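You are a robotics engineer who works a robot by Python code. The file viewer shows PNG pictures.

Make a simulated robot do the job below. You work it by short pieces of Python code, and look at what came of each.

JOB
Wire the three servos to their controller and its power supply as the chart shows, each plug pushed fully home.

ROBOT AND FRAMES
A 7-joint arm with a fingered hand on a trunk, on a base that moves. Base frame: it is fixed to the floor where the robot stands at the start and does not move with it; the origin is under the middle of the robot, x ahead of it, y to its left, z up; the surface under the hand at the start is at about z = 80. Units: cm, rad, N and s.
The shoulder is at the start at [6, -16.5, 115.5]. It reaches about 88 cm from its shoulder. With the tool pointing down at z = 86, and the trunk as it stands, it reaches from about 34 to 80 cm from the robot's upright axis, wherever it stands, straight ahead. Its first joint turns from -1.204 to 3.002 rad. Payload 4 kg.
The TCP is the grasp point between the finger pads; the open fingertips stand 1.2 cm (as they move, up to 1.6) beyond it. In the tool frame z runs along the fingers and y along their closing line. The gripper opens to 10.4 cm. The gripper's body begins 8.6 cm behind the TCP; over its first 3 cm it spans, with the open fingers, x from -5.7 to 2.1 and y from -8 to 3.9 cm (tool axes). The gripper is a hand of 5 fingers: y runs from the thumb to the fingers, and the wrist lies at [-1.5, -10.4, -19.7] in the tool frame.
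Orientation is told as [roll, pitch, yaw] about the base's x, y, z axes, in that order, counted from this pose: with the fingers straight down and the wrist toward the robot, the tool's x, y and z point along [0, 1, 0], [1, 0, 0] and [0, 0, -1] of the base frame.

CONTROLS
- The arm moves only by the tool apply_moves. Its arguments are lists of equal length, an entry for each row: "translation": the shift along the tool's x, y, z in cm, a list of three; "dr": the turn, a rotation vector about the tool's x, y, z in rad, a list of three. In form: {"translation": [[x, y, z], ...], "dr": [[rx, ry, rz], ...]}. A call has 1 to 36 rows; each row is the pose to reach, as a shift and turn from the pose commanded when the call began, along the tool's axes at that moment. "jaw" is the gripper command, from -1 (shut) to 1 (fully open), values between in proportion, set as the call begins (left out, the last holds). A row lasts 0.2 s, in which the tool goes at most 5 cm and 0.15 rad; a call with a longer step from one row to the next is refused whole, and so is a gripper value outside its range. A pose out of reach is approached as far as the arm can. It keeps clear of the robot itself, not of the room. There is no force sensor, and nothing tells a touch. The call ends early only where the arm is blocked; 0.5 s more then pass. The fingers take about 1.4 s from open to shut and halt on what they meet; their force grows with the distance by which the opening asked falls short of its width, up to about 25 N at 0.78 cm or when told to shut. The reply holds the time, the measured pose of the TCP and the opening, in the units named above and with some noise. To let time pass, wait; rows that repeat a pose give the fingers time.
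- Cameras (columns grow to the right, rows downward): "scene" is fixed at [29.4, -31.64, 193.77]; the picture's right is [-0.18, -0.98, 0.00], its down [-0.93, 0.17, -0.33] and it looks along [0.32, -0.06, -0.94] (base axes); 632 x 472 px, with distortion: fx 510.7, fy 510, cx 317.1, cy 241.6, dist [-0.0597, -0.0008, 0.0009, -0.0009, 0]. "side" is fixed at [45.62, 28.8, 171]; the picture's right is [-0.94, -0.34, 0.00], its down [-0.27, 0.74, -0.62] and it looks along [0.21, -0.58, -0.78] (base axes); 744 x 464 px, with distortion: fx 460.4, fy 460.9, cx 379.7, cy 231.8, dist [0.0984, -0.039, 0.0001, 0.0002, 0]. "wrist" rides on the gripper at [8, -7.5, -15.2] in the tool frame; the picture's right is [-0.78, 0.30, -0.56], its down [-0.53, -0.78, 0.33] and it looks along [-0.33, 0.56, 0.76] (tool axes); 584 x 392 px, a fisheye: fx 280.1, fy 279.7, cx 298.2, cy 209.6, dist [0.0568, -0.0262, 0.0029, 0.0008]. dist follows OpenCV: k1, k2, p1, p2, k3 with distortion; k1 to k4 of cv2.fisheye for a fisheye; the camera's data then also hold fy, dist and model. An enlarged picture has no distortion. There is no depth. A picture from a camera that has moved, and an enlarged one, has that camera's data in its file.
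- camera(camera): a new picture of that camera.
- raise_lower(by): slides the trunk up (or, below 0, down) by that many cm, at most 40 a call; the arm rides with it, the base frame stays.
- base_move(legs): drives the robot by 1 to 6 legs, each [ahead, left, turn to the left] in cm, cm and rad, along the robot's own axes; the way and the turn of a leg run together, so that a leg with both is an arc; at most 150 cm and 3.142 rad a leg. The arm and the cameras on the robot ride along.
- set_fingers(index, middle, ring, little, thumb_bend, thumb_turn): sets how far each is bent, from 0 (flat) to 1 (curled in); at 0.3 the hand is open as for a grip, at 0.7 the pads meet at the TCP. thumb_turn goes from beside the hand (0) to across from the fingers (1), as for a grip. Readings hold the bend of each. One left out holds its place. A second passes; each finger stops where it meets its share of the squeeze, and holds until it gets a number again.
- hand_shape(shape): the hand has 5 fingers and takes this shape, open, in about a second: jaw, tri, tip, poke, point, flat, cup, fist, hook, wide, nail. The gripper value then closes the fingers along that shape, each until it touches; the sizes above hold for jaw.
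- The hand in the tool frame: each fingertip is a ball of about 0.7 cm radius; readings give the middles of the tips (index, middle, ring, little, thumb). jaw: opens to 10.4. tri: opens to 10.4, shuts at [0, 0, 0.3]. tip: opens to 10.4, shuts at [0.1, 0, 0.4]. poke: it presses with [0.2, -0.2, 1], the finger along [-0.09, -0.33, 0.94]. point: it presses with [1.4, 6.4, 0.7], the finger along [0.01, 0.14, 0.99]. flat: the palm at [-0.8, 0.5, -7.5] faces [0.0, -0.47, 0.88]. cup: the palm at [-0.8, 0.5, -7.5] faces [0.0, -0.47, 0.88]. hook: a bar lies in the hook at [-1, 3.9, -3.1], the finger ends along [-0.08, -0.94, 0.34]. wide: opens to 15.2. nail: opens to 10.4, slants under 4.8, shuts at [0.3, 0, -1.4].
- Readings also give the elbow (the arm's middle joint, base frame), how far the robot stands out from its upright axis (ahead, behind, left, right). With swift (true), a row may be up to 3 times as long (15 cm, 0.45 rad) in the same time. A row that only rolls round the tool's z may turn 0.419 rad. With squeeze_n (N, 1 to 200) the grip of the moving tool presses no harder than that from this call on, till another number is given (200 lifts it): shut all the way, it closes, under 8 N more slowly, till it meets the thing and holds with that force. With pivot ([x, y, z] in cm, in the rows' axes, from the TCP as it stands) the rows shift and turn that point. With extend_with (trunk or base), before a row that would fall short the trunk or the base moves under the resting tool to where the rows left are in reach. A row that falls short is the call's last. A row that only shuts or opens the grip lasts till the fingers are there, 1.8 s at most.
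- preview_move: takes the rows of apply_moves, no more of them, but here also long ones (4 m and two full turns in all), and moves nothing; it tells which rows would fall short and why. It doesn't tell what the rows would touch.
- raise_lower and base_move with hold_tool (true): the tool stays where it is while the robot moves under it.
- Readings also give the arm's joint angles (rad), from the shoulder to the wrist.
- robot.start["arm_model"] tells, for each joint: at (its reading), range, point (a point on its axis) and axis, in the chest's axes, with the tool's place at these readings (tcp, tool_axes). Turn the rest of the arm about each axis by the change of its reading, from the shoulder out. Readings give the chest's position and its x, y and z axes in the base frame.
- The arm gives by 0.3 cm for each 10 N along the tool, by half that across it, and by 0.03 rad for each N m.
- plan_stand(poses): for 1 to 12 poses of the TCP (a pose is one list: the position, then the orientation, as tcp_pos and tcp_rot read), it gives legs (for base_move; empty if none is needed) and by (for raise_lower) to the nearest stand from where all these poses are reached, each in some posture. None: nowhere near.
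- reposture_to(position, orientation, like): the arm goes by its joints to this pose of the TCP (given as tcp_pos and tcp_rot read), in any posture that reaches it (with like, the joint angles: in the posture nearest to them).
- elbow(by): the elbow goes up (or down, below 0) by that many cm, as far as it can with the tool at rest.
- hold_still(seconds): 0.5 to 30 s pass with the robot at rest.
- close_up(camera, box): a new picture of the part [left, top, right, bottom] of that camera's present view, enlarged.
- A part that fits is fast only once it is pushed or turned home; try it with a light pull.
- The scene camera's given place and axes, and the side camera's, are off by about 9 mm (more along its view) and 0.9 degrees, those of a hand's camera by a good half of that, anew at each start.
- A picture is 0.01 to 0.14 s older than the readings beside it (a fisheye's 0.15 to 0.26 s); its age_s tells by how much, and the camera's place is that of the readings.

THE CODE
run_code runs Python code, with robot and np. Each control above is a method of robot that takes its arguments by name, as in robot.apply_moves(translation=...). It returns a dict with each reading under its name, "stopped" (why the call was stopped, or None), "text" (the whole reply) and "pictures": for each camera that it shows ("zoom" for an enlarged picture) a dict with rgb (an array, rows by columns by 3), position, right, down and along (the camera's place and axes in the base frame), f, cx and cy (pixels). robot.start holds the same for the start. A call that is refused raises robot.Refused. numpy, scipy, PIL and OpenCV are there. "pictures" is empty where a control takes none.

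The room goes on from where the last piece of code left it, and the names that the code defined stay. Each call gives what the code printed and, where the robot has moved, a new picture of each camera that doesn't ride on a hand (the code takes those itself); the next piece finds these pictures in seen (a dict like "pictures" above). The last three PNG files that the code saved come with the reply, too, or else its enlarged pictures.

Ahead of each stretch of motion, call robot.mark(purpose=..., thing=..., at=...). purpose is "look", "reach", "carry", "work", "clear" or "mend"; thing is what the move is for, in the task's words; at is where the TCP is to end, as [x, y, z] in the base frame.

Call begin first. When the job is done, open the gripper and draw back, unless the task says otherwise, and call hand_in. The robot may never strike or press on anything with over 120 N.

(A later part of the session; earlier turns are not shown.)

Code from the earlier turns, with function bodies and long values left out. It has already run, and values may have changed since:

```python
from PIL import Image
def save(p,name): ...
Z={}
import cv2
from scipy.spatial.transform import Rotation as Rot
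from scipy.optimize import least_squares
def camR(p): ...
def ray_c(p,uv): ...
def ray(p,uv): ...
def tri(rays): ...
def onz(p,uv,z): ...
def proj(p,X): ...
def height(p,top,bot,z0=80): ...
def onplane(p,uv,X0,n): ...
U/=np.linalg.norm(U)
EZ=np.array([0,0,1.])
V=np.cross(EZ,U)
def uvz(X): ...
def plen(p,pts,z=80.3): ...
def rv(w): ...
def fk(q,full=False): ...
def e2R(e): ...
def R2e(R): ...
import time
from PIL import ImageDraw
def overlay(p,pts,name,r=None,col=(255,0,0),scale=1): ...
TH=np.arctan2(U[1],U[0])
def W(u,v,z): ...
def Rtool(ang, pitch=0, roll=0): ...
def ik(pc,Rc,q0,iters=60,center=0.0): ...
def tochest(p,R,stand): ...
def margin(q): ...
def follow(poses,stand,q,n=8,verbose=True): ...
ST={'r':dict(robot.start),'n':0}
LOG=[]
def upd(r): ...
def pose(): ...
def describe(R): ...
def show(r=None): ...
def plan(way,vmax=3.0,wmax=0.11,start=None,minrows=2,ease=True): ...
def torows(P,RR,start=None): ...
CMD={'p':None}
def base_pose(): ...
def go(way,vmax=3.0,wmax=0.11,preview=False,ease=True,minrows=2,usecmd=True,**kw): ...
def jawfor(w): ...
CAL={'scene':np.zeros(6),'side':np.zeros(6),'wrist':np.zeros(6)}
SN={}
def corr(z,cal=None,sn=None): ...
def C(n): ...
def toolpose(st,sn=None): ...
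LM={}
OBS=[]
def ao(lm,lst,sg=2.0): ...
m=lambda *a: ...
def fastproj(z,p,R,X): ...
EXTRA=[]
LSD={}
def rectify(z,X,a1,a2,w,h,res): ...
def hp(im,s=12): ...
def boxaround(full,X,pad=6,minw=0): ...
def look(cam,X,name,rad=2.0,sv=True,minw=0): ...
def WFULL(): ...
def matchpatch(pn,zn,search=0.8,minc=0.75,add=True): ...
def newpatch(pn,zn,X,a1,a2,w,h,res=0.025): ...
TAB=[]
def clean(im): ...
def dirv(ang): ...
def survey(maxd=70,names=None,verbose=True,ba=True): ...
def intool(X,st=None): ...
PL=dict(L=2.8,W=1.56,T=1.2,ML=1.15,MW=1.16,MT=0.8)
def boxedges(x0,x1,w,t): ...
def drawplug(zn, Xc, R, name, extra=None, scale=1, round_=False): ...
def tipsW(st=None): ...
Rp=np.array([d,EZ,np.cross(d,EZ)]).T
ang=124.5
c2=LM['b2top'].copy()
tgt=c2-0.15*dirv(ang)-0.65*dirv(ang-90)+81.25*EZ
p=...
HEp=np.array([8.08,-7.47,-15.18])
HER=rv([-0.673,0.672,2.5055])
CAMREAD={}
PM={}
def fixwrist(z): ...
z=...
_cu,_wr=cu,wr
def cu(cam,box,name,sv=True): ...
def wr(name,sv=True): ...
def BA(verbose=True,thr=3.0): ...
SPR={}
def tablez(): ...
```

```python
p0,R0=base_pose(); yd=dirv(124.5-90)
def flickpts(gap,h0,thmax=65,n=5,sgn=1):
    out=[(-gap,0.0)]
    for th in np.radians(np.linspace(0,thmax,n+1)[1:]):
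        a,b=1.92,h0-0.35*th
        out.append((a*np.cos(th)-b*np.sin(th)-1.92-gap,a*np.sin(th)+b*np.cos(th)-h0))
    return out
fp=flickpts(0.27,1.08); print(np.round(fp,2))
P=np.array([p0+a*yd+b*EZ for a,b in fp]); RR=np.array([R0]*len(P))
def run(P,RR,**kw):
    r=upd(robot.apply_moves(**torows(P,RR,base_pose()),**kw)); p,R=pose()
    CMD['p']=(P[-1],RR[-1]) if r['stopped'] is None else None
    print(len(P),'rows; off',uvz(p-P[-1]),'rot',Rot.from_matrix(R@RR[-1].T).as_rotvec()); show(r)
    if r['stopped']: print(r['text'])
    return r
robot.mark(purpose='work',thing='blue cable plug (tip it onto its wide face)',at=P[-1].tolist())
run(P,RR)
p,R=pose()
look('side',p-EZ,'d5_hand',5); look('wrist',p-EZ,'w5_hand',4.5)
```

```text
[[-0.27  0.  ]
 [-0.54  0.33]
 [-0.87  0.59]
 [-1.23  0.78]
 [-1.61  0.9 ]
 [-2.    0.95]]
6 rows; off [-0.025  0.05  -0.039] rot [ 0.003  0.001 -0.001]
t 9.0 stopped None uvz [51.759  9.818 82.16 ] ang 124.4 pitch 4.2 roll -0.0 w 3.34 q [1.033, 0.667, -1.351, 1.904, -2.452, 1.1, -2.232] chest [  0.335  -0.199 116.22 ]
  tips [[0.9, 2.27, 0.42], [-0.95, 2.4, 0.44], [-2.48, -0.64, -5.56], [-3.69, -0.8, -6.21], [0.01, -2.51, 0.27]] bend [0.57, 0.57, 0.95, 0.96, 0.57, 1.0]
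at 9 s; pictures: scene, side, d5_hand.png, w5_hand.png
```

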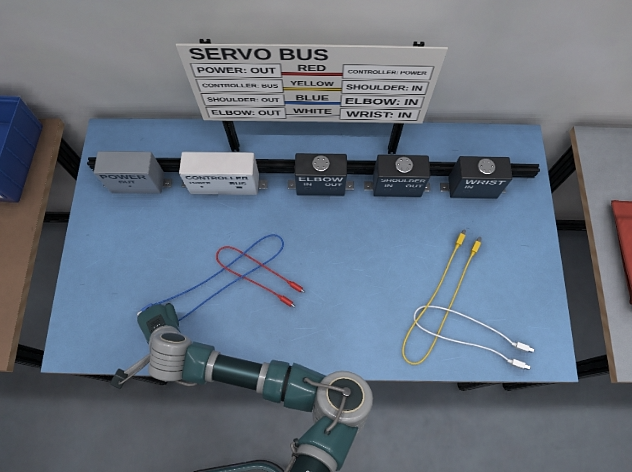

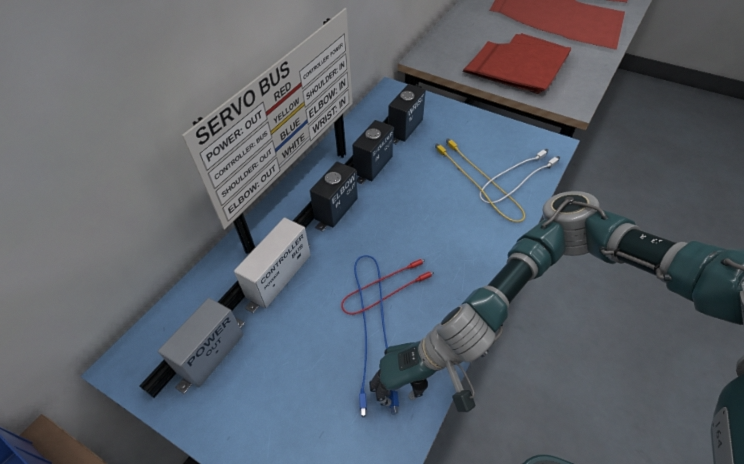

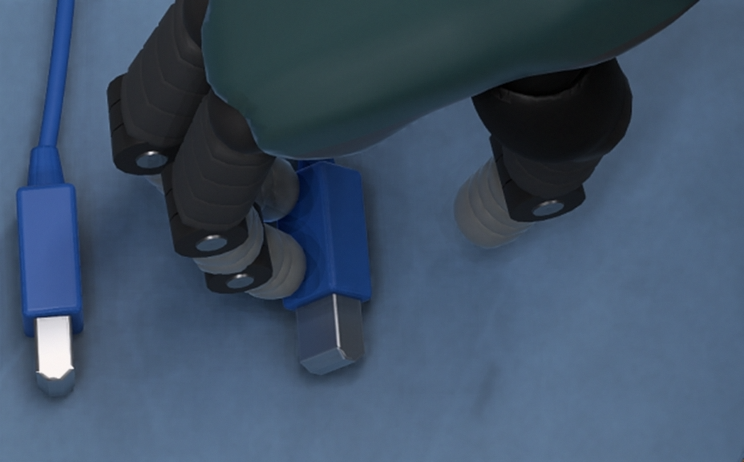

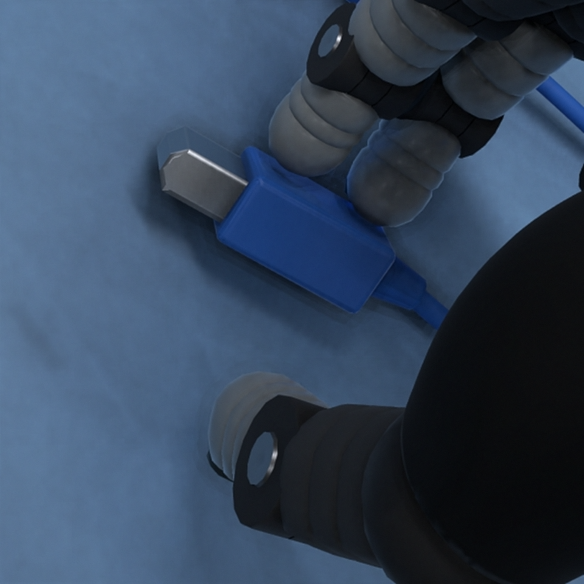

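```python
def corner(code,sh=0.04):
    if code=='boot': return np.array([-PL['L']/2-1.05,0,0])
    if code=='nose': return np.array([PL['L']/2+PL['ML']+0.05,0,0])
    s=[{'+':1,'-':-1}[c] for c in code[-3:]]
    if code[0]=='m': return np.array([PL['L']/2+(PL['ML']-0.15 if s[0]>0 else 0),s[1]*(PL['MW']/2-.02),s[2]*(PL['MT']/2-.02)])
    return np.array(s)*(np.array([PL['L'],PL['W'],PL['T']])/2-sh)
def fitplug(picks,X0,R0,prior=None):
    cs={zn:C(zn) for zn in picks}
    def res(x):
        R=rv(x[3:])@R0; o=[]
        for zn,d in picks.items():
            Xs=X0+x[:3]+np.array([corner(k) for k in d])@R.T; c=cs[zn]
            sg=max(2,0.03*c['f']/np.linalg.norm(X0-c['position']))
            o.append((proj(c,Xs)-np.array(list(d.values()))).ravel()/sg)
        if prior: o.append(prior(X0+x[:3],R))
        return np.concatenate(o)
    s=least_squares(res,np.zeros(6)); R=rv(s.x[3:])@R0; X=X0+s.x[:3]
    sd=np.sqrt(np.diag(np.linalg.inv(s.jac.T@s.jac)))
    print('plug',uvz(X),'ang %.1f pitch %.1f wide-axis tilt %.1f'%(np.degrees(np.arctan2(R[:,0]@V,R[:,0]@U)),np.degrees(np.arcsin(R[2,0])),np.degrees(np.arcsin(R[2,1]))),'rms %.2f'%np.sqrt((s.fun**2).mean()),'sd',sd)
    return X,R
survey(verbose=False)
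X,R=fitplug({'w5_hand':{'+++':(258,178),'-++':(396,257),'-+-':(356,314),'++-':(216,240),'+-+':(246,146)},'d5_hand':{'+++':(331,291),'++-':(370,299),'+-+':(283,306),'-++':(327,162),'-+-':(361,171)}},LM['b2top'],Rp)
print(intool(X),uvz(tipsW()[[0,1,4]]),tablez())
print((tipsW()[[0,1,4]]-X)@R)
drawplug('w5_hand',X,R,'o1.png',[(t,0.7) for t in tipsW()[[0,1,4]]]); drawplug('d5_hand',X,R,'o2.png',[(t,0.7) for t in tipsW()[[0,1,4]]])
```

```text
plug [52.563 10.478 80.946] ang 123.6 pitch -2.8 wide-axis tilt 46.9 rms 0.89 sd [0.024 0.017 0.044 0.02  0.023 0.01 ]
[0.007 1.13  1.245] [[53.033 11.809 81.832]
 [54.182 10.361 81.68 ]
 [49.597  8.367 81.919]] 79.84176090226069
[[ 0.803 -0.091  1.458]
 [-1.03  -0.374  1.405]
 [-0.162  3.188 -2.003]]
at 9 s; pictures: o1.png, o2.png
```

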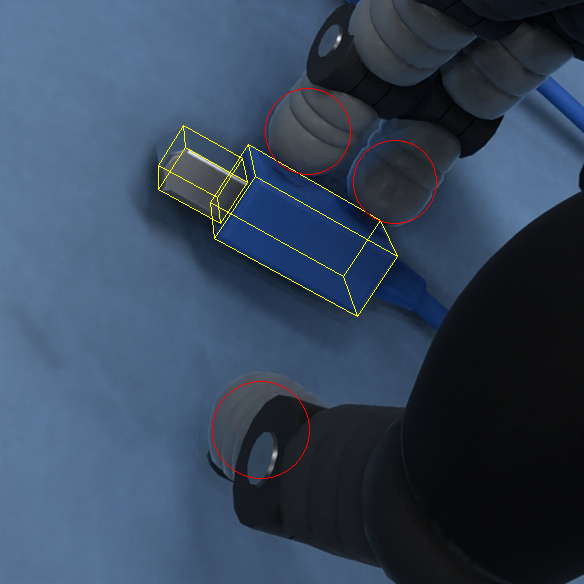

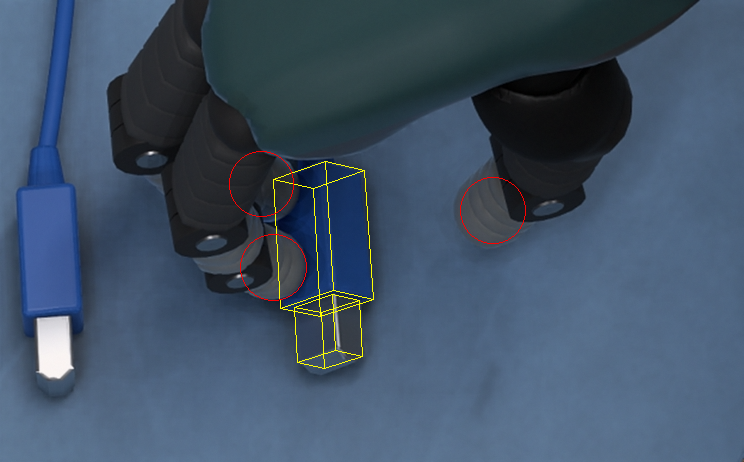

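```python
p0,R0=base_pose()
path=np.array([(0.8,2.12),(0.5,2.36),(-0.04,2.36),(-0.55,2.24),(-1.0,2.08)])-np.array([1.096,1.85])
P=np.array([p0+a*yd+b*EZ for a,b in path]); RR=np.array([R0]*len(P))
robot.mark(purpose='work',thing='blue cable plug (tip it onto its wide face)',at=P[-1].tolist())
run(P,RR)
p,R=pose()
look('side',p-EZ,'d6_hand',5); look('wrist',p-EZ,'w6_hand',4.5)
```

```text
5 rows; off [-0.11   0.042  0.221] rot [ 0.004 -0.001 -0.001]
t 10.7 stopped None uvz [49.946  8.623 82.65 ] ang 124.5 pitch 4.2 roll -0.1 w 3.34 q [1.018, 0.714, -1.351, 1.983, -2.471, 1.119, -2.203] chest [  0.17   -0.191 116.13 ]
  tips [[0.9, 2.27, 0.42], [-0.91, 2.3, 0.38], [-2.48, -0.64, -5.56], [-3.69, -0.8, -6.21], [0.01, -2.51, 0.27]] bend [0.57, 0.57, 0.95, 0.96, 0.57, 1.0]
at 11 s; pictures: scene, side, d6_hand.png, w6_hand.png
```

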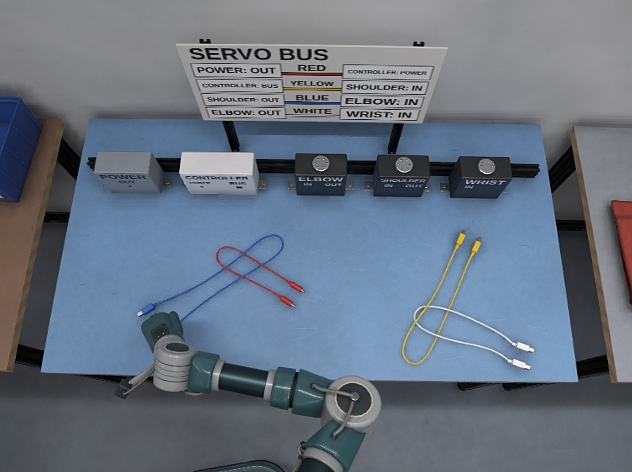

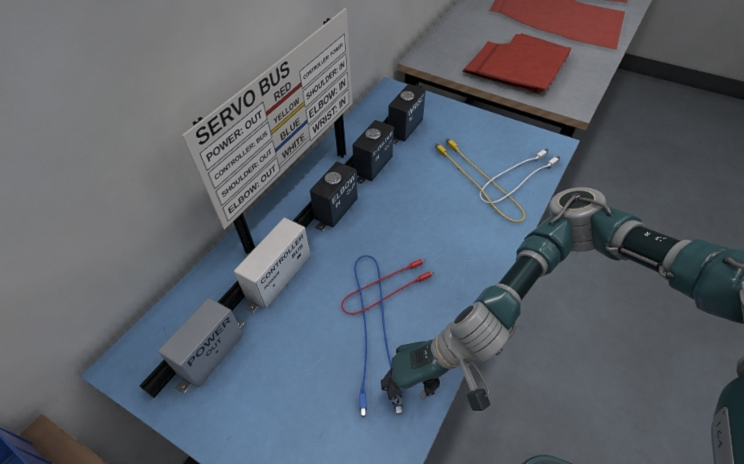

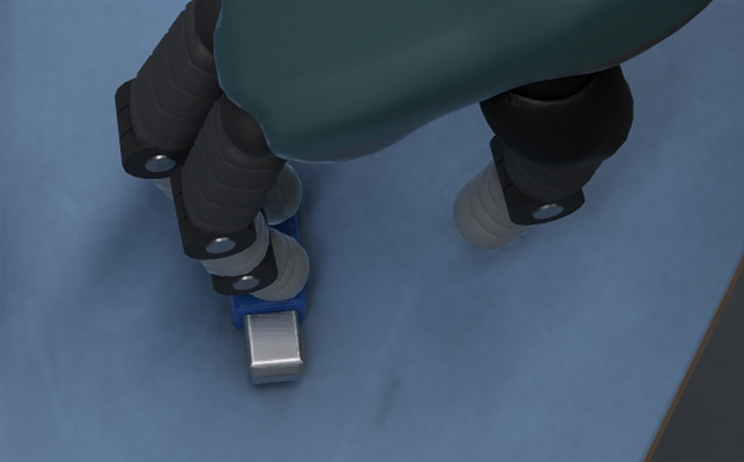

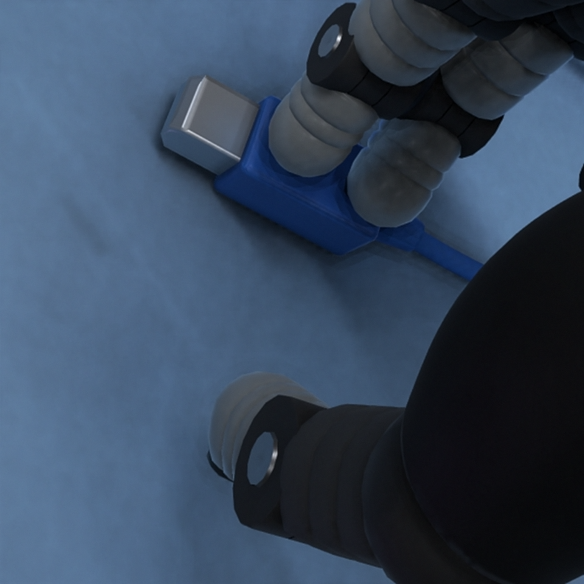

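```python
survey(verbose=False)
R1=np.array([dirv(124),dirv(214),EZ]).T
X,R=fitplug({'w6_hand':{'+++':(243,165),'+-+':(267,97),'++-':(214,188),'-+-':(338,254),'-++':(379,235),'m+++':(184,131),'m+-+':(206,76),'m-++':(240,159)},'d6_hand':{'+++':(305,299),'+-+':(233,305),'m+++':(302,360),'m+-+':(249,366)}},X,R1)
print(intool(X),uvz(tipsW()[[0,1,4]]),tablez())
print((tipsW()[[0,1,4]]-X)@R, SN[ST['n']])
drawplug('w6_hand',X,R,'o1.png',[(t,0.7) for t in tipsW()[[0,1,4]]]); drawplug('d6_hand',X,R,'o2.png',[(t,0.7) for t in tipsW()[[0,1,4]]])
```

```text
plug [51.883 10.036 80.614] ang 126.2 pitch -1.3 wide-axis tilt 3.6 rms 1.44 sd [0.03  0.015 0.048 0.017 0.027 0.011]
[-0.034  2.436  1.936] [[51.279 10.621 82.193]
 [52.325  9.146 82.103]
 [47.842  7.179 82.273]] 79.84255283532136
[[ 0.791  0.243  1.585]
 [-1.014  0.26   1.453]
 [ 0.04   5.043  1.344]] [-0.026 -0.047 -0.105 -0.002  0.    -0.001]
at 11 s; pictures: o1.png, o2.png
```

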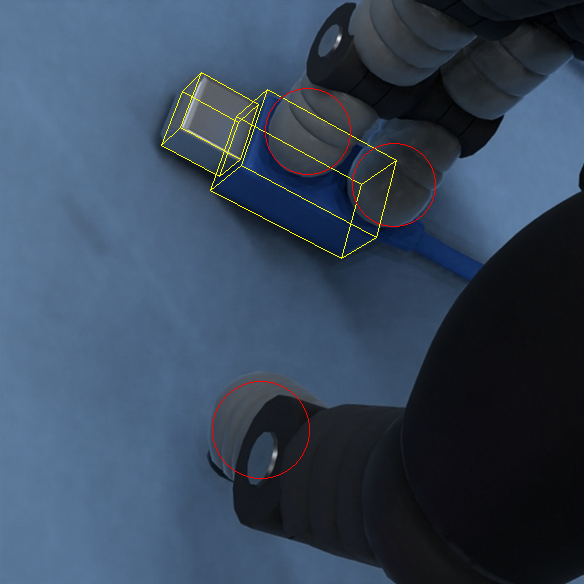

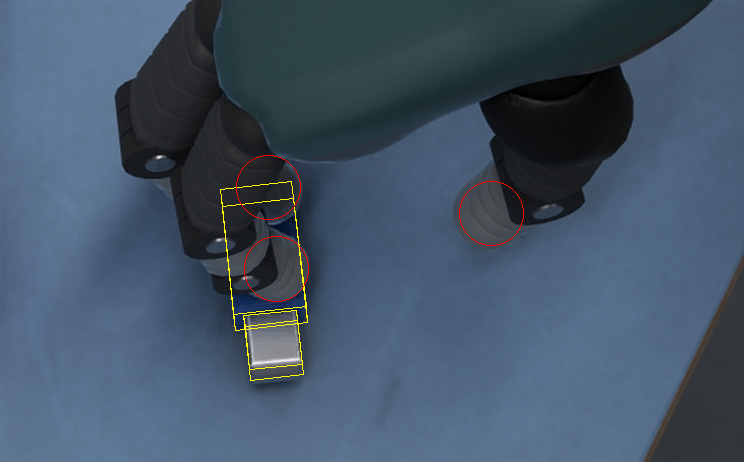

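```python
ang=125.5
tgt=X-0.25*dirv(ang); tgt[2]=82.5
robot.mark(purpose='reach',thing='blue cable plug',at=(tgt-1.4*EZ).tolist())
p0,R0=base_pose()
go([((p0+tgt)/2+0.35*EZ,Rtool(125,4)),(tgt,Rtool(ang,4))],vmax=1.5)
p,R=pose()
look('side',p-EZ,'d7_hand',4); look('wrist',p-1.5*EZ,'w7_hand',4)
```

```text
4 rows; off [-0.067 -0.006  0.11 ] rot [ 0.001 -0.     0.001]
t 11.9 stopped None uvz [51.961  9.827 82.61 ] ang 125.5 pitch 4.1 roll -0.1 w 3.34 q [1.045, 0.672, -1.351, 1.897, -2.426, 1.086, -2.264] chest [  0.209  -0.183 116.13 ]
  tips [[0.9, 2.27, 0.42], [-0.91, 2.3, 0.38], [-2.48, -0.64, -5.56], [-3.69, -0.8, -6.21], [0.01, -2.51, 0.27]] bend [0.57, 0.57, 0.95, 0.96, 0.56, 1.0]
at 12 s; pictures: scene, side, d7_hand.png, w7_hand.png
```

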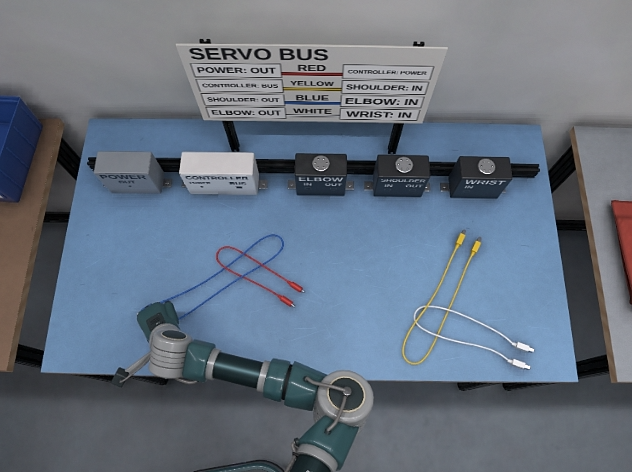

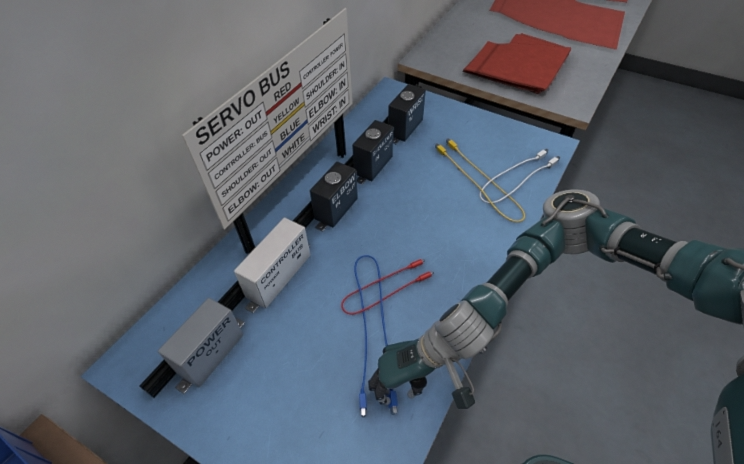

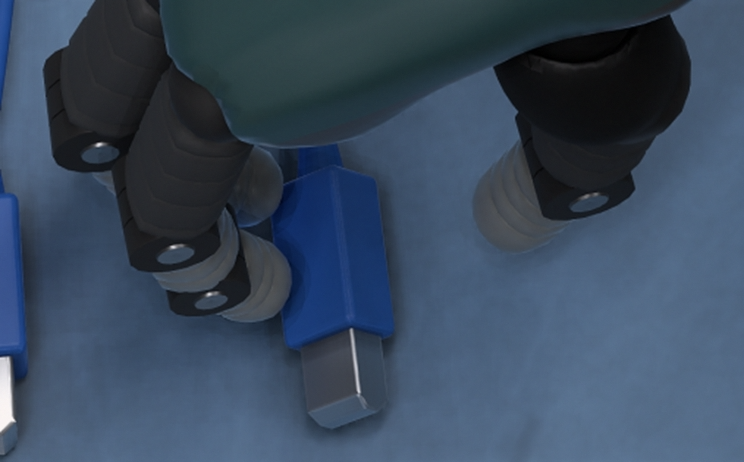

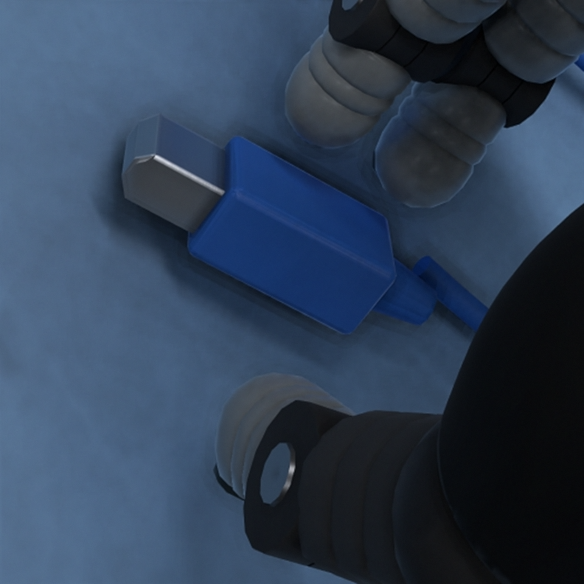

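```python
time.sleep(2)
look('side',p-EZ,'d7b_hand',4); look('wrist',p-1.5*EZ,'w7b_hand',4)
look('side',W(62,-3,80),'d7b_cable',18)
```

```text
at 12 s; pictures: d7b_hand.png, w7b_hand.png, d7b_cable.png
```

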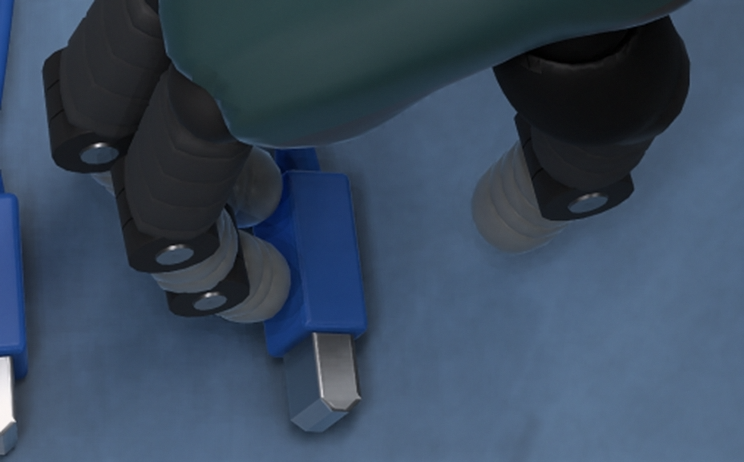

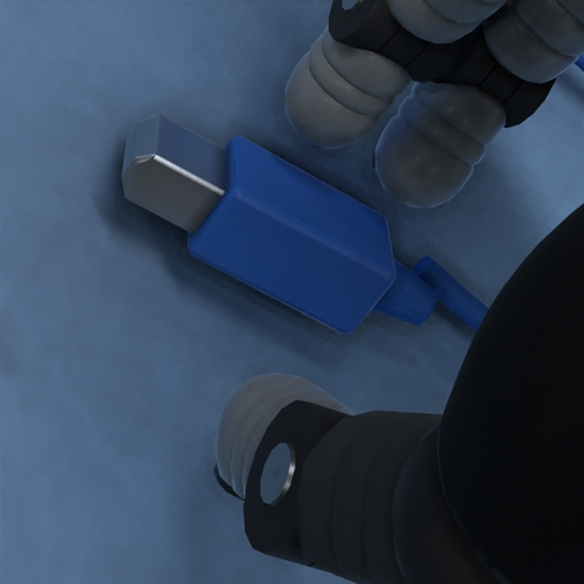

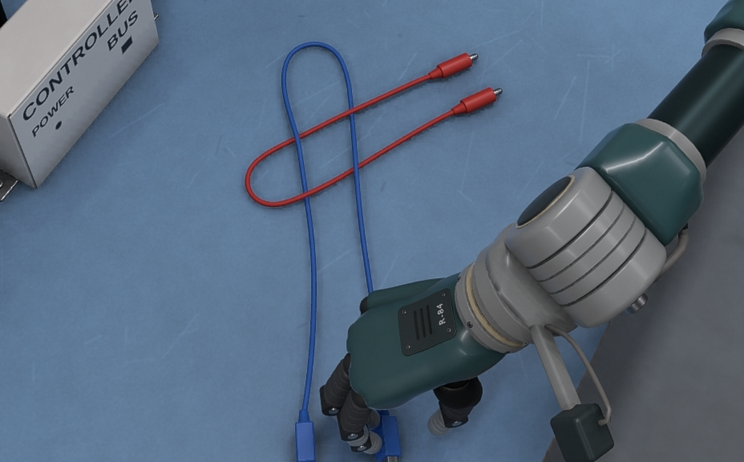

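```python
def Rgrasp(ang,pitch,delta=5,mirror=False):
    R=Rtool(ang+180,-pitch) if mirror else Rtool(ang,pitch)
    return R@rv([-np.radians(delta),0,0])
def Rins(pitch,delta=5,mirror=False,ang=0.7):
    return rv(dirv(ang)*np.radians(-90 if mirror else 90))@Rgrasp(ang,pitch,delta,mirror)
print(uvz(Rgrasp(0,35).T)); print(uvz(Rins(35).T)); print(uvz(Rins(45,mirror=True).T))
qn=np.array(ST['r']['joint angles'])
print('now'); q=follow([('b2',W(53,10.5,81.2),Rgrasp(125,35)),('up',W(52,0,93),Rgrasp(110,35))],(0.3,-0.2,116.2,-TH),qn)
for stand in[(14,-14,116.2,-TH),(16,-20,116.2,0),(16,-28,116.2,0),(16,-22,108,0)]:
    print(stand)
    follow([('a',W(60,-30,92),rv(dirv(70)*0.6)@Rgrasp(70,35)),('pre',W(70,-46.7,86),Rins(35)),('S_OUT',W(85.7,-46.7,84.3),Rins(35)),('W_IN',W(85.7,-59.7,84.3),Rins(35)),('E_IN',W(85.7,-21.7,84.3),Rins(35)),('BUS',W(85.7,-5.2,84.3),Rins(35))],stand,q)
```

```text
[[ 0.819  0.     0.574]
 [-0.05  -0.996  0.071]
 [ 0.571 -0.087 -0.816]]
[[ 0.826 -0.564  0.   ]
 [-0.049 -0.072 -0.996]
 [ 0.561  0.823 -0.087]]
[[-0.698 -0.716 -0.   ]
 [-0.062  0.061 -0.996]
 [ 0.713 -0.696 -0.087]]
now
b2       [ 1.24  0.8  -1.74  1.7  -1.86  0.29 -2.34] err 0.00 worst 0.00 margin 0.66 j7 elbow z 108
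up       [ 1.11  1.19 -1.33  2.09 -2.04  0.6  -2.04] err 0.00 worst 0.00 margin 0.43 j4 elbow z 110
(14, -14, 116.2, np.float64(0.19523827745415326))
a        [ 0.83  1.59 -1.03  2.18 -1.69  0.91 -1.6 ] err 0.00 worst 0.00 margin 0.33 j4 elbow z 116
pre      [ 0.47  1.57 -1.04  1.48 -0.44  0.71 -1.63] err 0.00 worst 0.00 margin 1.00 j2 elbow z 115
S_OUT    [ 0.89  0.99 -0.91  0.66 -0.97  1.13 -1.5 ] err 0.00 worst 0.00 margin 0.62 j4 elbow z 105
W_IN     [ 1.12  0.87 -0.6   0.05 -1.37  1.5  -1.82] err 7.09 worst 7.09 margin 0.02 j4 elbow z 108
E_IN     [ 2.97 -0.4  -0.69  0.03 -1.43  2.01 -3.  ] err 186.89 worst 204.28 margin 0.00 j1 elbow z 147
BUS      [ 2.97 -0.4  -0.86  0.03 -1.53  1.83 -3.  ] err 184.48 worst 184.48 margin 0.00 j1 elbow z 147
(16, -20, 116.2, 0)
a        [ 1.14  1.17 -1.27  2.21 -1.89  1.11 -1.36] err 0.00 worst 0.00 margin 0.30 j4 elbow z 111
pre      [ 0.64  1.31 -1.    1.65 -1.02  0.7  -1.14] err 0.00 worst 0.00 margin 0.87 j4 elbow z 109
S_OUT    [ 0.96  0.81 -1.03  0.9  -1.12  1.   -1.29] err 0.00 worst 0.00 margin 0.86 j4 elbow z 103
W_IN     [ 1.19  0.61 -1.02  0.03 -1.05  1.39 -1.8 ] err 1.71 worst 1.71 margin 0.00 j4 elbow z 107
E_IN     [ 1.67 -0.4  -1.24  0.03 -1.24  2.01 -3.  ] err 108.58 worst 142.94 margin 0.00 j2 elbow z 120
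BUS      [ 1.18  0.25 -1.52  1.11 -1.76  0.53 -0.17] err 0.00 worst 0.00 margin 0.65 j2 elbow z 104
(16, -28, 116.2, 0)
a        [ 1.26  0.94 -1.4   2.22 -2.01  1.18 -1.1 ] err 0.00 worst 0.00 margin 0.30 j4 elbow z 110
pre      [ 0.71  1.23 -1.08  1.8  -1.33  0.6  -0.79] err 0.00 worst 0.00 margin 0.71 j4 elbow z 107
S_OUT    [ 0.95  0.78 -1.08  1.1  -1.24  0.86 -1.06] err 0.00 worst 0.00 margin 1.06 j4 elbow z 102
W_IN     [ 1.01  0.8  -1.04  0.7  -1.04  1.11 -1.44] err 0.00 worst 0.00 margin 0.66 j4 elbow z 104
E_IN     [ 1.1   0.44 -1.39  1.22 -1.69  0.59 -0.35] err 0.00 worst 0.00 margin 0.84 j2 elbow z 102
BUS      [ 1.19  0.03 -1.54  0.92 -1.8   0.52 -0.11] err 0.00 worst 0.00 margin 0.44 j2 elbow z 104
(16, -22, 108, 0)
a        [ 1.44  1.12 -1.33  2.23 -1.7   1.24 -1.29] err 0.00 worst 0.00 margin 0.28 j4 elbow z 106
pre      [ 0.85  1.39 -1.06  1.8  -1.09  0.76 -0.91] err 0.00 worst 0.00 margin 0.72 j4 elbow z 104
S_OUT    [ 1.08  0.9  -1.08  1.11 -1.17  1.01 -1.06] err 0.00 worst 0.00 margin 0.99 j6 elbow z 99
W_IN     [ 1.21  0.85 -1.14  0.56 -0.99  1.29 -1.47] err 0.00 worst 0.00 margin 0.53 j4 elbow z 101
E_IN     [ 1.2   0.62 -1.33  1.38 -1.6   0.73 -0.36] err 0.00 worst 0.00 margin 1.02 j2 elbow z 98
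BUS      [ 1.3   0.25 -1.49  1.21 -1.8   0.65 -0.02] err 0.00 worst 0.00 margin 0.66 j2 elbow z 99
at 12 s; pictures: none, as the robot has not moved
```

```python
Xg=W(53.0,10.75,81.2); Rg=Rgrasp(125.5,35)
tgt=Xg-Rg[:,2]*5.5
robot.mark(purpose='mend',thing='blue cable plug (pinch it on edge instead)',at=Xg.tolist())
p0,R0=base_pose()
go([(p0+2*EZ+0.15*(tgt-p0),Rot.from_rotvec(0.15*Rot.from_matrix(Rg@R0.T).as_rotvec()).as_matrix()@R0),(tgt,Rg)])
r=upd(robot.hand_shape(shape='tip')); show()
survey()
p,R=pose()
look('side',p-3*R[:,2],'d9_hand',10); look('wrist',Xg,'w9_hand',5); look('scene',Xg,'s9_hand',10)
```

```text
8 rows; off [-0.121  0.014  0.112] rot [ 0.004 -0.003  0.002]
t 14.1 stopped None uvz [54.314  7.928 85.8  ] ang 125.8 pitch 35.1 roll -4.4 w 3.35 q [0.935, 0.853, -1.196, 1.752, -1.772, 0.62, -2.613] chest [  0.198  -0.226 116.13 ]
  tips [[0.9, 2.27, 0.42], [-0.91, 2.3, 0.38], [-2.48, -0.64, -5.56], [-3.69, -0.8, -6.21], [0.01, -2.51, 0.27]] bend [0.57, 0.57, 0.95, 0.96, 0.56, 1.0]
t 15.0 stopped None uvz [54.33  7.9  85.8 ] ang 125.8 pitch 35.1 roll -4.4 w 9.2 q [0.935, 0.853, -1.196, 1.752, -1.772, 0.62, -2.613] chest [  0.425  -0.242 116.3  ]
  tips [[0.08, 5.79, 0.22], [-0.98, -0.45, -4.35], [-2.48, -0.64, -5.56], [-3.69, -0.8, -6.21], [-0.02, -5.99, 0.17]] bend [0.32, 0.91, 0.95, 0.96, 0.34, 0.98]
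[('L_P_OUT', -0.17, -0.17, 0.99), ('T_P_OUT', -0.17, -0.17, 0.99), ('L_C_POW', -0.15, -0.16, 0.99), ('T_C_POW', -0.15, -0.15, 0.99), ('L_C_BUS', -0.15, -0.15, 0.99), ('T_C_BUS', -0.14, -0.15, 0.99), ('CH0', -0.17, -0.18, 0.98), ('G56_29', -0.25, -0.01, 0.91), ('G65_29', -0.31, -0.07, 0.93), ('G74_20', -0.26, -0.16, 0.91), ('G74_29', -0.34, -0.16, 0.94)]
obs 258 rms 0.24 wrist [ 0.066  0.006 -1.536 -0.006  0.008  0.   ] sd [0.049 0.066 0.099] state [-0.006 -0.086 -0.071 -0.001  0.002 -0.002] table z 79.87 outliers []
at 18 s; pictures: scene, side, d9_hand.png, w9_hand.png, s9_hand.png
```

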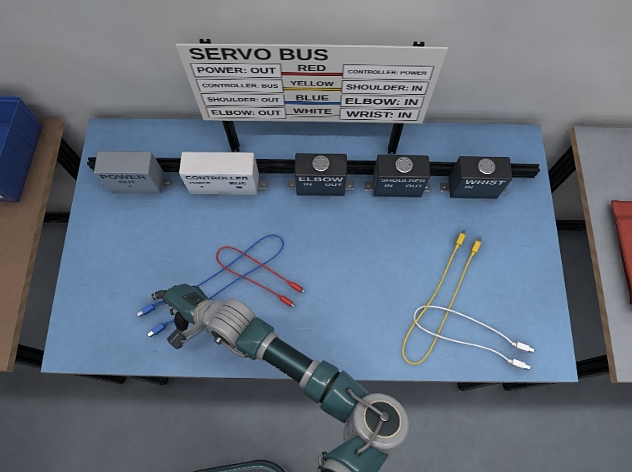

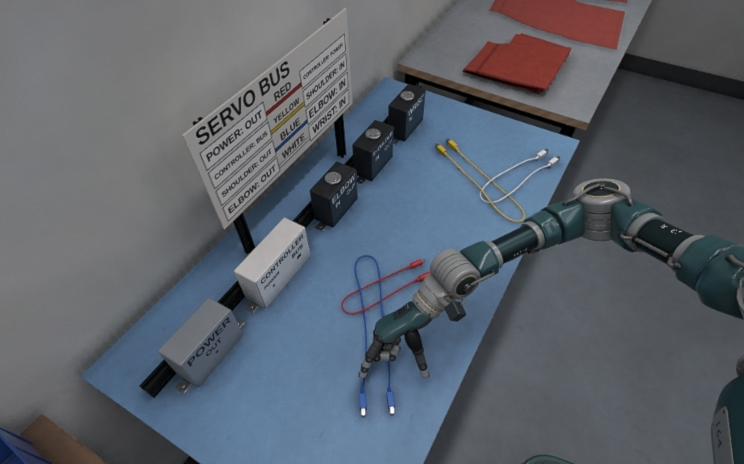

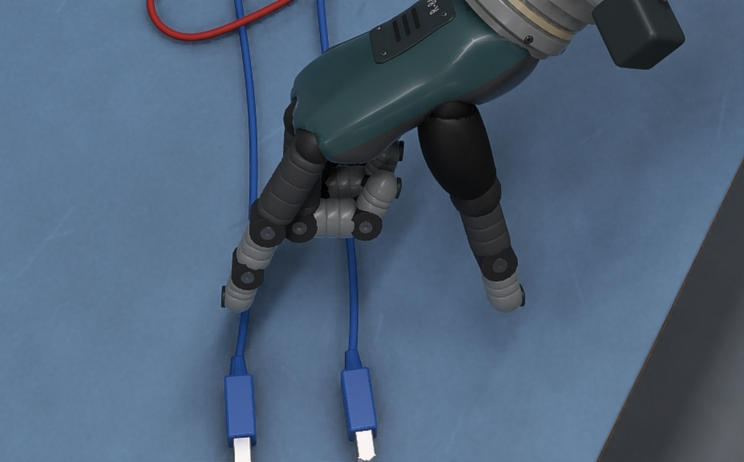

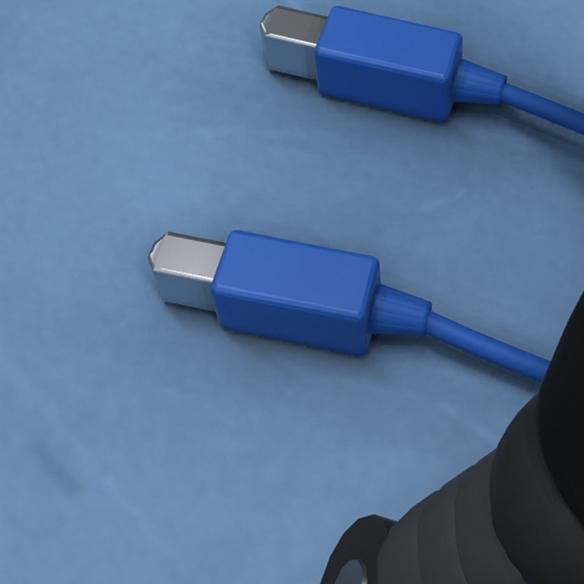

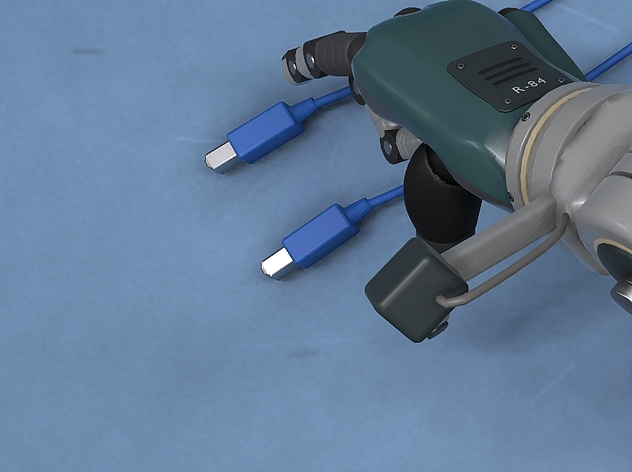

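```python
PL.update(L=2.72,W=1.54,T=1.18,MW=1.12,MT=0.78)
look('side',Xg,'d9_plug',3)
X,R=fitplug({'w9_hand':{'+++':(231,231),'-++':(380,258),'-+-':(370,315),'++-':(213,284),'+--':(220,327),'---':(367,354),'m+++':(168,233),'m++-':(154,270),'m+--':(162,302),'boot':(430,318)},
 's9_hand':{'+++':(283,242),'-++':(337,204),'++-':(296,263),'-+-':(351,225),'+--':(305,268),'boot':(368,204)}},Xg,Rp)
Xb2,Rb2=X,R
print(tablez())
p,Rt=toolpose(ST['n'])
for nm,q,x in[('mPIP',(300,229),-0.15),('mDIP',(366,228),-0.15),('iPIP',(267,232),1.3),('iDIP',(247,277),1.1),('tIP',(499,265),0.85)]:
    print(nm,intool(onplane(C('d9_hand'),q,p+x*Rt[:,0],Rt[:,0])))
drawplug('w9_hand',X,R,'o1.png',None,2); drawplug('d9_plug',X,R,'o2.png')
```

```text
plug [52.875 10.538 81.375] ang 130.5 pitch 2.9 wide-axis tilt 86.3 rms 0.80 sd [0.038 0.05  0.121 0.019 0.02  0.011]
79.86774725100106
mPIP [-0.15   3.158 -2.982]
mDIP [-0.15   0.271 -3.04 ]
iPIP [ 1.3    4.686 -3.728]
iDIP [ 1.1    5.458 -1.4  ]
tIP [ 0.85  -5.524 -1.846]
at 20 s; pictures: d9_plug.png, o1.png, o2.png
```

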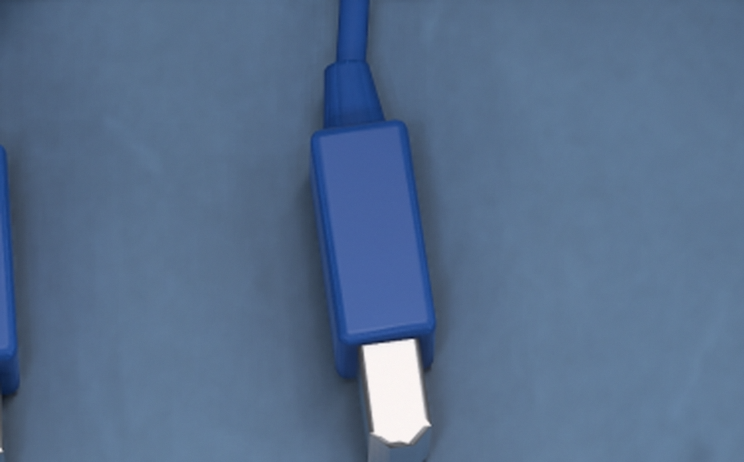

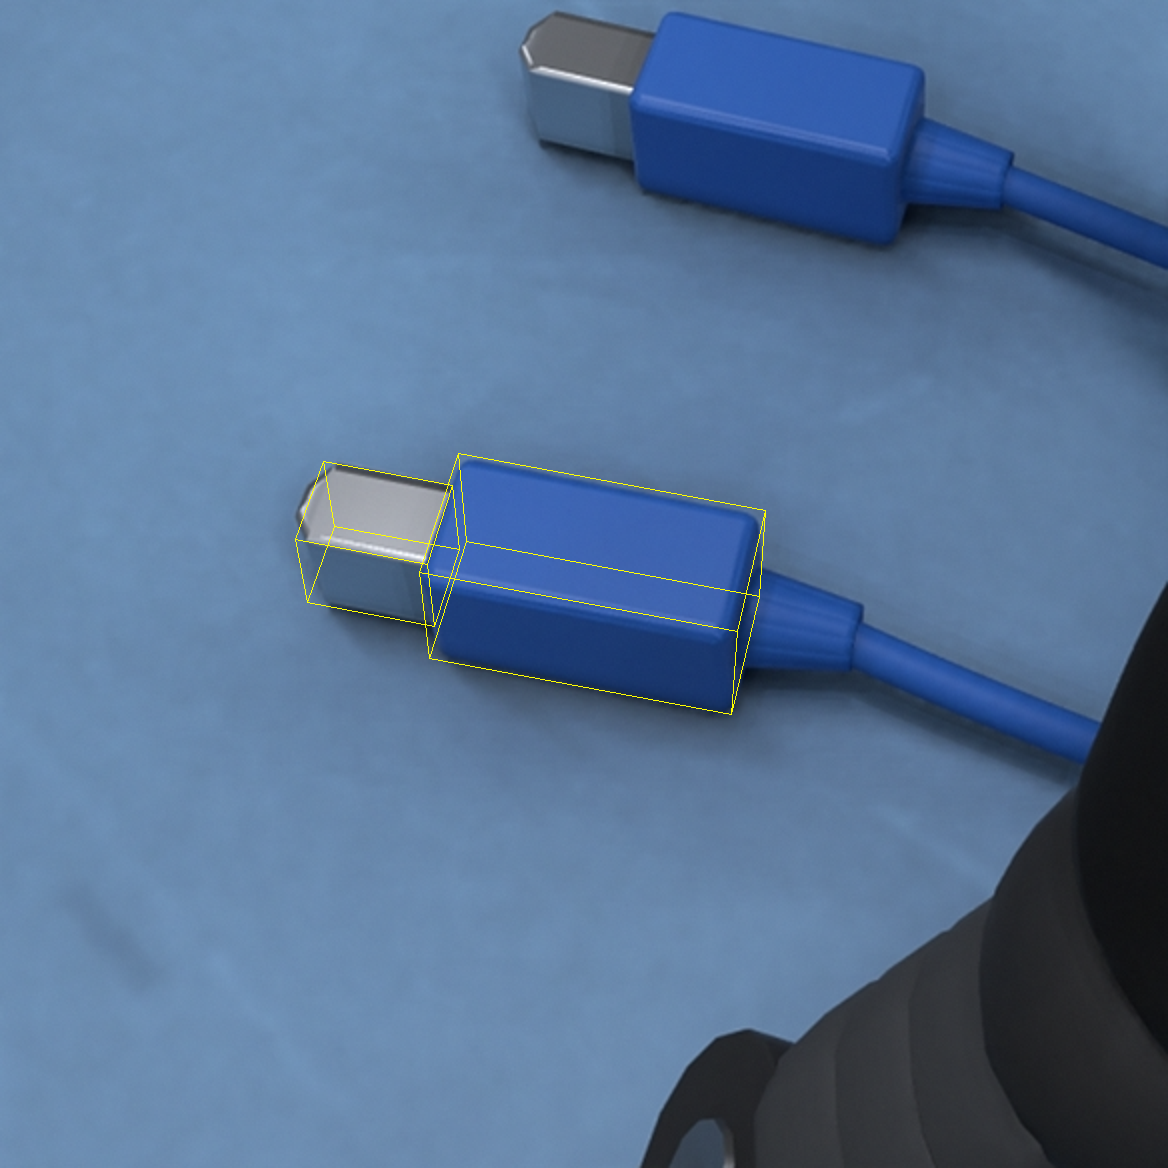

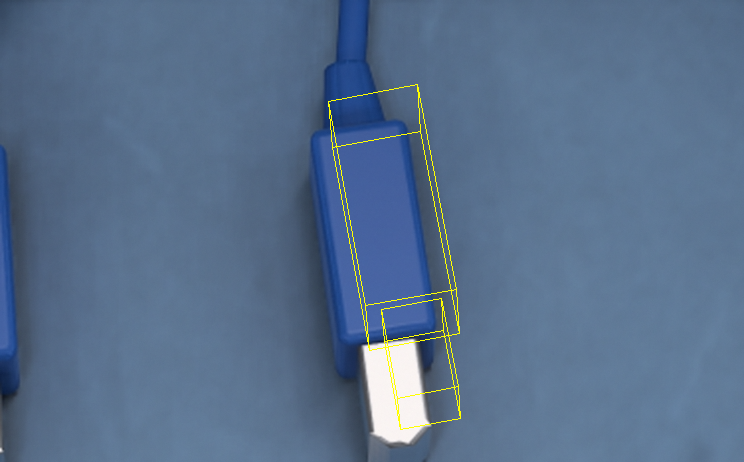

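```python
from scipy.spatial import ConvexHull
_sph=np.random.RandomState(0).randn(400,3); _sph/=np.linalg.norm(_sph,axis=1)[:,None]
_sph=np.vstack([_sph[:160],np.eye(3),-np.eye(3)]+[np.roll([np.cos(a),np.sin(a),0],k)[None] for a in np.radians([22.5,45,67.5,112.5,135,157.5,202.5,225,247.5,292.5,315,337.5]) for k in range(3)])
PL.update(r=0.13,BL=1.0,B0=0.42,B1=0.28); RP=dict(L=2.7,D=1.3,r=0.1,BL=1.0,B0=0.42,B1=0.28,ML=0.95,MD=0.38)
_ci=np.array([[0,np.cos(a),np.sin(a)] for a in np.linspace(0,2*np.pi,32,endpoint=False)])
def parts(kind,D=None):
    ex=np.array([1.,0,0])
    if kind!='red':
        D=D or PL; h=np.array([D['L'],D['W'],D['T']])/2-D['r']
        sg=np.array([[a,b,c] for a in(-1,1) for b in(-1,1) for c in(-1,1)])
        oc=np.abs(_sph)[::2]; oc=np.vstack([oc[:14],np.abs(_sph[160:163]),np.abs(_sph[166:175])])
        body=(sg[:,None,:]*(h+D['r']*oc)[None]).reshape(-1,3)
        x0=D['L']/2; x1=x0+D['ML']
        metal=np.array([[x,b*D['MW']/2,c*t] for x,t in((x0,D['MT']/2),(x1-0.17,D['MT']/2),(x1,0.12)) for b in(-1,1) for c in(-1,1)])
    else:
        D=D or RP; x0=D['L']/2
        body=np.vstack([_ci*(D['D']/2-dr)+ex*s*(x0-dx) for s in(-1,1) for dr,dx in((0,D['r']),(0.3*D['r'],0.3*D['r']),(D['r'],0))])
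        metal=np.vstack([_ci*rr*D['MD']/2+ex*(x0+xx) for rr,xx in((1,0),(1,D['ML']-0.19),(0.7,D['ML']-0.055),(0.1,D['ML']))])
    boot=np.vstack([_ci*D['B0']-ex*x0,_ci*D['B1']-ex*(x0+D['BL'])])
    return body,boot,metal
def cscore(rgb,kind):
    a=cv2.GaussianBlur(rgb.astype(np.float32),(0,0),1.0)+3; r,g,b=a[...,0],a[...,1],a[...,2]
    if kind=='blue': return (r/b<0.45)&(b>g*1.5)
    if kind=='red': return (r>1.35*g)&(r>1.25*b)&(r>35)
    if kind=='yellow': return (r>1.35*b)&(g>1.25*b)&(r>35)
    if kind=='white': return (r/b>0.78)&(r>WTH[0])&(r<1.3*b)
WTH=[95]
def sdist(poly,Q):
    e=np.roll(poly,-1,0)-poly; ln=np.linalg.norm(e,axis=1); ok=ln>1e-6; n=np.c_[e[ok,1],-e[ok,0]]/ln[ok,None]
    return (Q@n.T-(poly[ok]*n).sum(1)).max(1)
def hull2(c,Xs):
    q=proj(c,Xs); return q[ConvexHull(q).vertices]
def contour(zn,kind):
    mk=cscore(Z[zn]['rgb'],kind).astype(np.uint8); mk=cv2.morphologyEx(mk,cv2.MORPH_OPEN,np.ones((3,3),np.uint8))
    cs,_=cv2.findContours(mk,cv2.RETR_LIST,cv2.CHAIN_APPROX_NONE); cs=[c[:,0].astype(float) for c in cs if len(c)>30]
    if not cs: return np.zeros((0,2))
    Q=np.vstack(cs); H_,W_=mk.shape
    Q=Q[(Q[:,0]>2)&(Q[:,0]<W_-3)&(Q[:,1]>2)&(Q[:,1]<H_-3)]
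    # drop outline points next to the dark/grey hand
    a=cv2.GaussianBlur(Z[zn]['rgb'].astype(np.float32),(0,0),1.0)+3
    bg=(a[...,2]>1.22*a[...,0])&(a[...,2]>30)&(mk==0)
    far=cv2.dilate(mk,np.ones((5,5),np.uint8))==0
    nb=cv2.blur((bg&far).astype(np.float32),(11,11)); nf=cv2.blur(far.astype(np.float32),(11,11))
    i=Q.astype(int); fr=nb[i[:,1],i[:,0]]/(nf[i[:,1],i[:,0]]+1e-6)
    return Q[fr>0.7][::2] if not ANYBG[0] else Q[::2]
ANYBG=[False]
def outfit(zns,kind,X0,R0,prior=None,free=(),scales=(0.4,0.2,0.1,0.06,0.05),picks=None,draw=True,verbose=True):
    cs={zn:C(zn) for zn in zns}; Qs={zn:contour(zn,kind) for zn in zns}; D0=dict(RP if kind=='red' else PL)
    pcs={zn:C(zn) for zn in (picks or {})}
    x=np.zeros(6+len(free))
    def model(x):
        D=dict(D0); D.update({k:D0[k]+x[6+i] for i,k in enumerate(free)}); R=rv(x[3:6])@R0
        return X0+x[:3],R,D,[X0+x[:3]+p@R.T for p in parts(kind,D)]
    def dists(x,sel=None):
        X,R,D,ps=model(x); out={}
        for zn,c in cs.items():
            Q=Qs[zn] if sel is None else Qs[zn][sel[zn]]; k=((X-c['position'])@c['along'])/c['f']
            out[zn]=(np.minimum(sdist(hull2(c,ps[0]),Q),sdist(hull2(c,ps[1]),Q))+0.5)*k
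        return out
    for sc in scales:
        X,R,D,ps=model(x); d=dists(x); sel={}
        for zn,c in cs.items():
            k=((X-c['position'])@c['along'])/c['f']
            cab=X+np.vstack([_ci*0.3-[D['L']/2+D['BL']-0.05,0,0],_ci*0.9-[D['L']/2+D['BL']+2,0,0]])@R.T
            sel[zn]=(np.abs(d[zn])<2*sc)&(sdist(hull2(c,ps[2]),Qs[zn])*k>0.06)&(sdist(hull2(c,cab),Qs[zn])>0)
        def res(x):
            d=dists(x,sel); X,R,D,ps=model(x)
            o=[np.sign(v)*np.sqrt(2*np.log1p((v/(sc/2))**2))*(sc/2)/0.02*np.sqrt(12/max(len(v),60)) for v in d.values()]
            for zn,dd in (picks or {}).items():
                c=pcs[zn]; k=((X-c['position'])@c['along'])/c['f']
                o.append((proj(c,X+np.array([corner2(kind,q,D) for q in dd])@R.T)-np.array(list(dd.values()))).ravel()*k/0.03)
            o.append(x[:3]/2); o.append(x[3:6]/0.5); o.append(x[6:]/0.2)
            if prior: o.append(prior(X,R))
            return np.concatenate(o)
        s=least_squares(res,x,x_scale=np.r_[[.1]*3,[.05]*3,[.05]*len(free)],max_nfev=25,diff_step=None); x=s.x
    X,R,D,ps=model(x); d=dists(x,sel); sd=np.sqrt(np.diag(np.linalg.inv(s.jac.T@s.jac)))
    if verbose: print('plug',uvz(X),'ang %.1f pitch %.1f wide tilt %.1f'%(np.degrees(np.arctan2(R[:,0]@V,R[:,0]@U)),np.degrees(np.arcsin(R[2,0])),np.degrees(np.arctan2(R[2,1],R[2,2]))),{zn:(len(v),round(float(np.median(np.abs(v))),3) if len(v) else None) for zn,v in d.items()},'sd',sd[:6],{k:round(D[k],3) for k in free})
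    if draw:
        tiles=[]
        for zn in list(cs)+[z for z in pcs if z not in cs]:
            c=C(zn); im=Image.fromarray(Z[zn]['rgb']).convert('RGB'); dr=ImageDraw.Draw(im)
            if zn in cs:
                for q in Qs[zn][sel[zn]]: dr.point(tuple(q),fill=(0,255,0))
            for p in ps: h=hull2(c,p); dr.line(np.vstack([h,h[:1]]).ravel().tolist(),fill=(255,0,255))
            q=proj(c,X)[0]; w=3.4*c['f']/((X-c['position'])@c['along'])
            tiles.append(np.array(im.crop((int(q[0]-w),int(q[1]-w),int(q[0]+w),int(q[1]+w))).resize((420,420),Image.BICUBIC)))
        Image.fromarray(np.hstack(tiles)).save('fit.png')
    return X,R
def corner2(kind,code,D):
    if code=='boot': return np.array([-D['L']/2-D['BL'],0,0])
    if code=='nose': return np.array([D['L']/2+D['ML'],0,0])
    return corner(code)
def ontable(h): return lambda X,R: np.array([(X[2]-tablez()-h)/0.04,R[2,0]/0.02])
def onedge(X,R): return np.r_[ontable(PL['W']/2)(X,R),R[2,2]/0.02]
def Redge(ang): d=dirv(ang); return np.array([d,EZ,np.cross(d,EZ)]).T
t0=time.time()
X,R=outfit(['w9_hand','s9_hand','d9_plug'],'blue',W(53,10.6,80.65),Redge(130),free=('L','W','T','r','BL','B0','B1'))
print(time.time()-t0)
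X1,R1=outfit(['w9_hand','w1_blu','w0_blu','s_blu2','d_blu2'],'blue',LM['b1top']-0.78*EZ,Redge(124),free=('L','W','T','r','BL','B0','B1'))
```

```text
plug [53.028 10.825 80.724] ang 128.4 pitch 0.5 wide tilt 90.2 {'w9_hand': (224, 0.006), 's9_hand': (84, 0.009), 'd9_plug': (318, 0.007)} sd [0.005 0.008 0.013 0.012 0.01  0.004] {'L': np.float64(2.785), 'W': np.float64(1.677), 'T': np.float64(1.278), 'r': np.float64(0.164), 'BL': np.float64(1.004), 'B0': np.float64(0.463), 'B1': np.float64(0.307)}
4.1643712520599365
plug [57.155 13.639 80.694] ang 124.0 pitch -1.8 wide tilt 90.2 {'w9_hand': (30, 0.037), 'w1_blu': (225, 0.009), 'w0_blu': (225, 0.011), 's_blu2': (236, 0.009), 'd_blu2': (313, 0.005)} sd [0.005 0.007 0.013 0.012 0.014 0.004] {'L': np.float64(2.803), 'W': np.float64(1.659), 'T': np.float64(1.284), 'r': np.float64(0.157), 'BL': np.float64(1.671), 'B0': np.float64(0.378), 'B1': np.float64(0.371)}
at 20 s; pictures: none, as the robot has not moved
```

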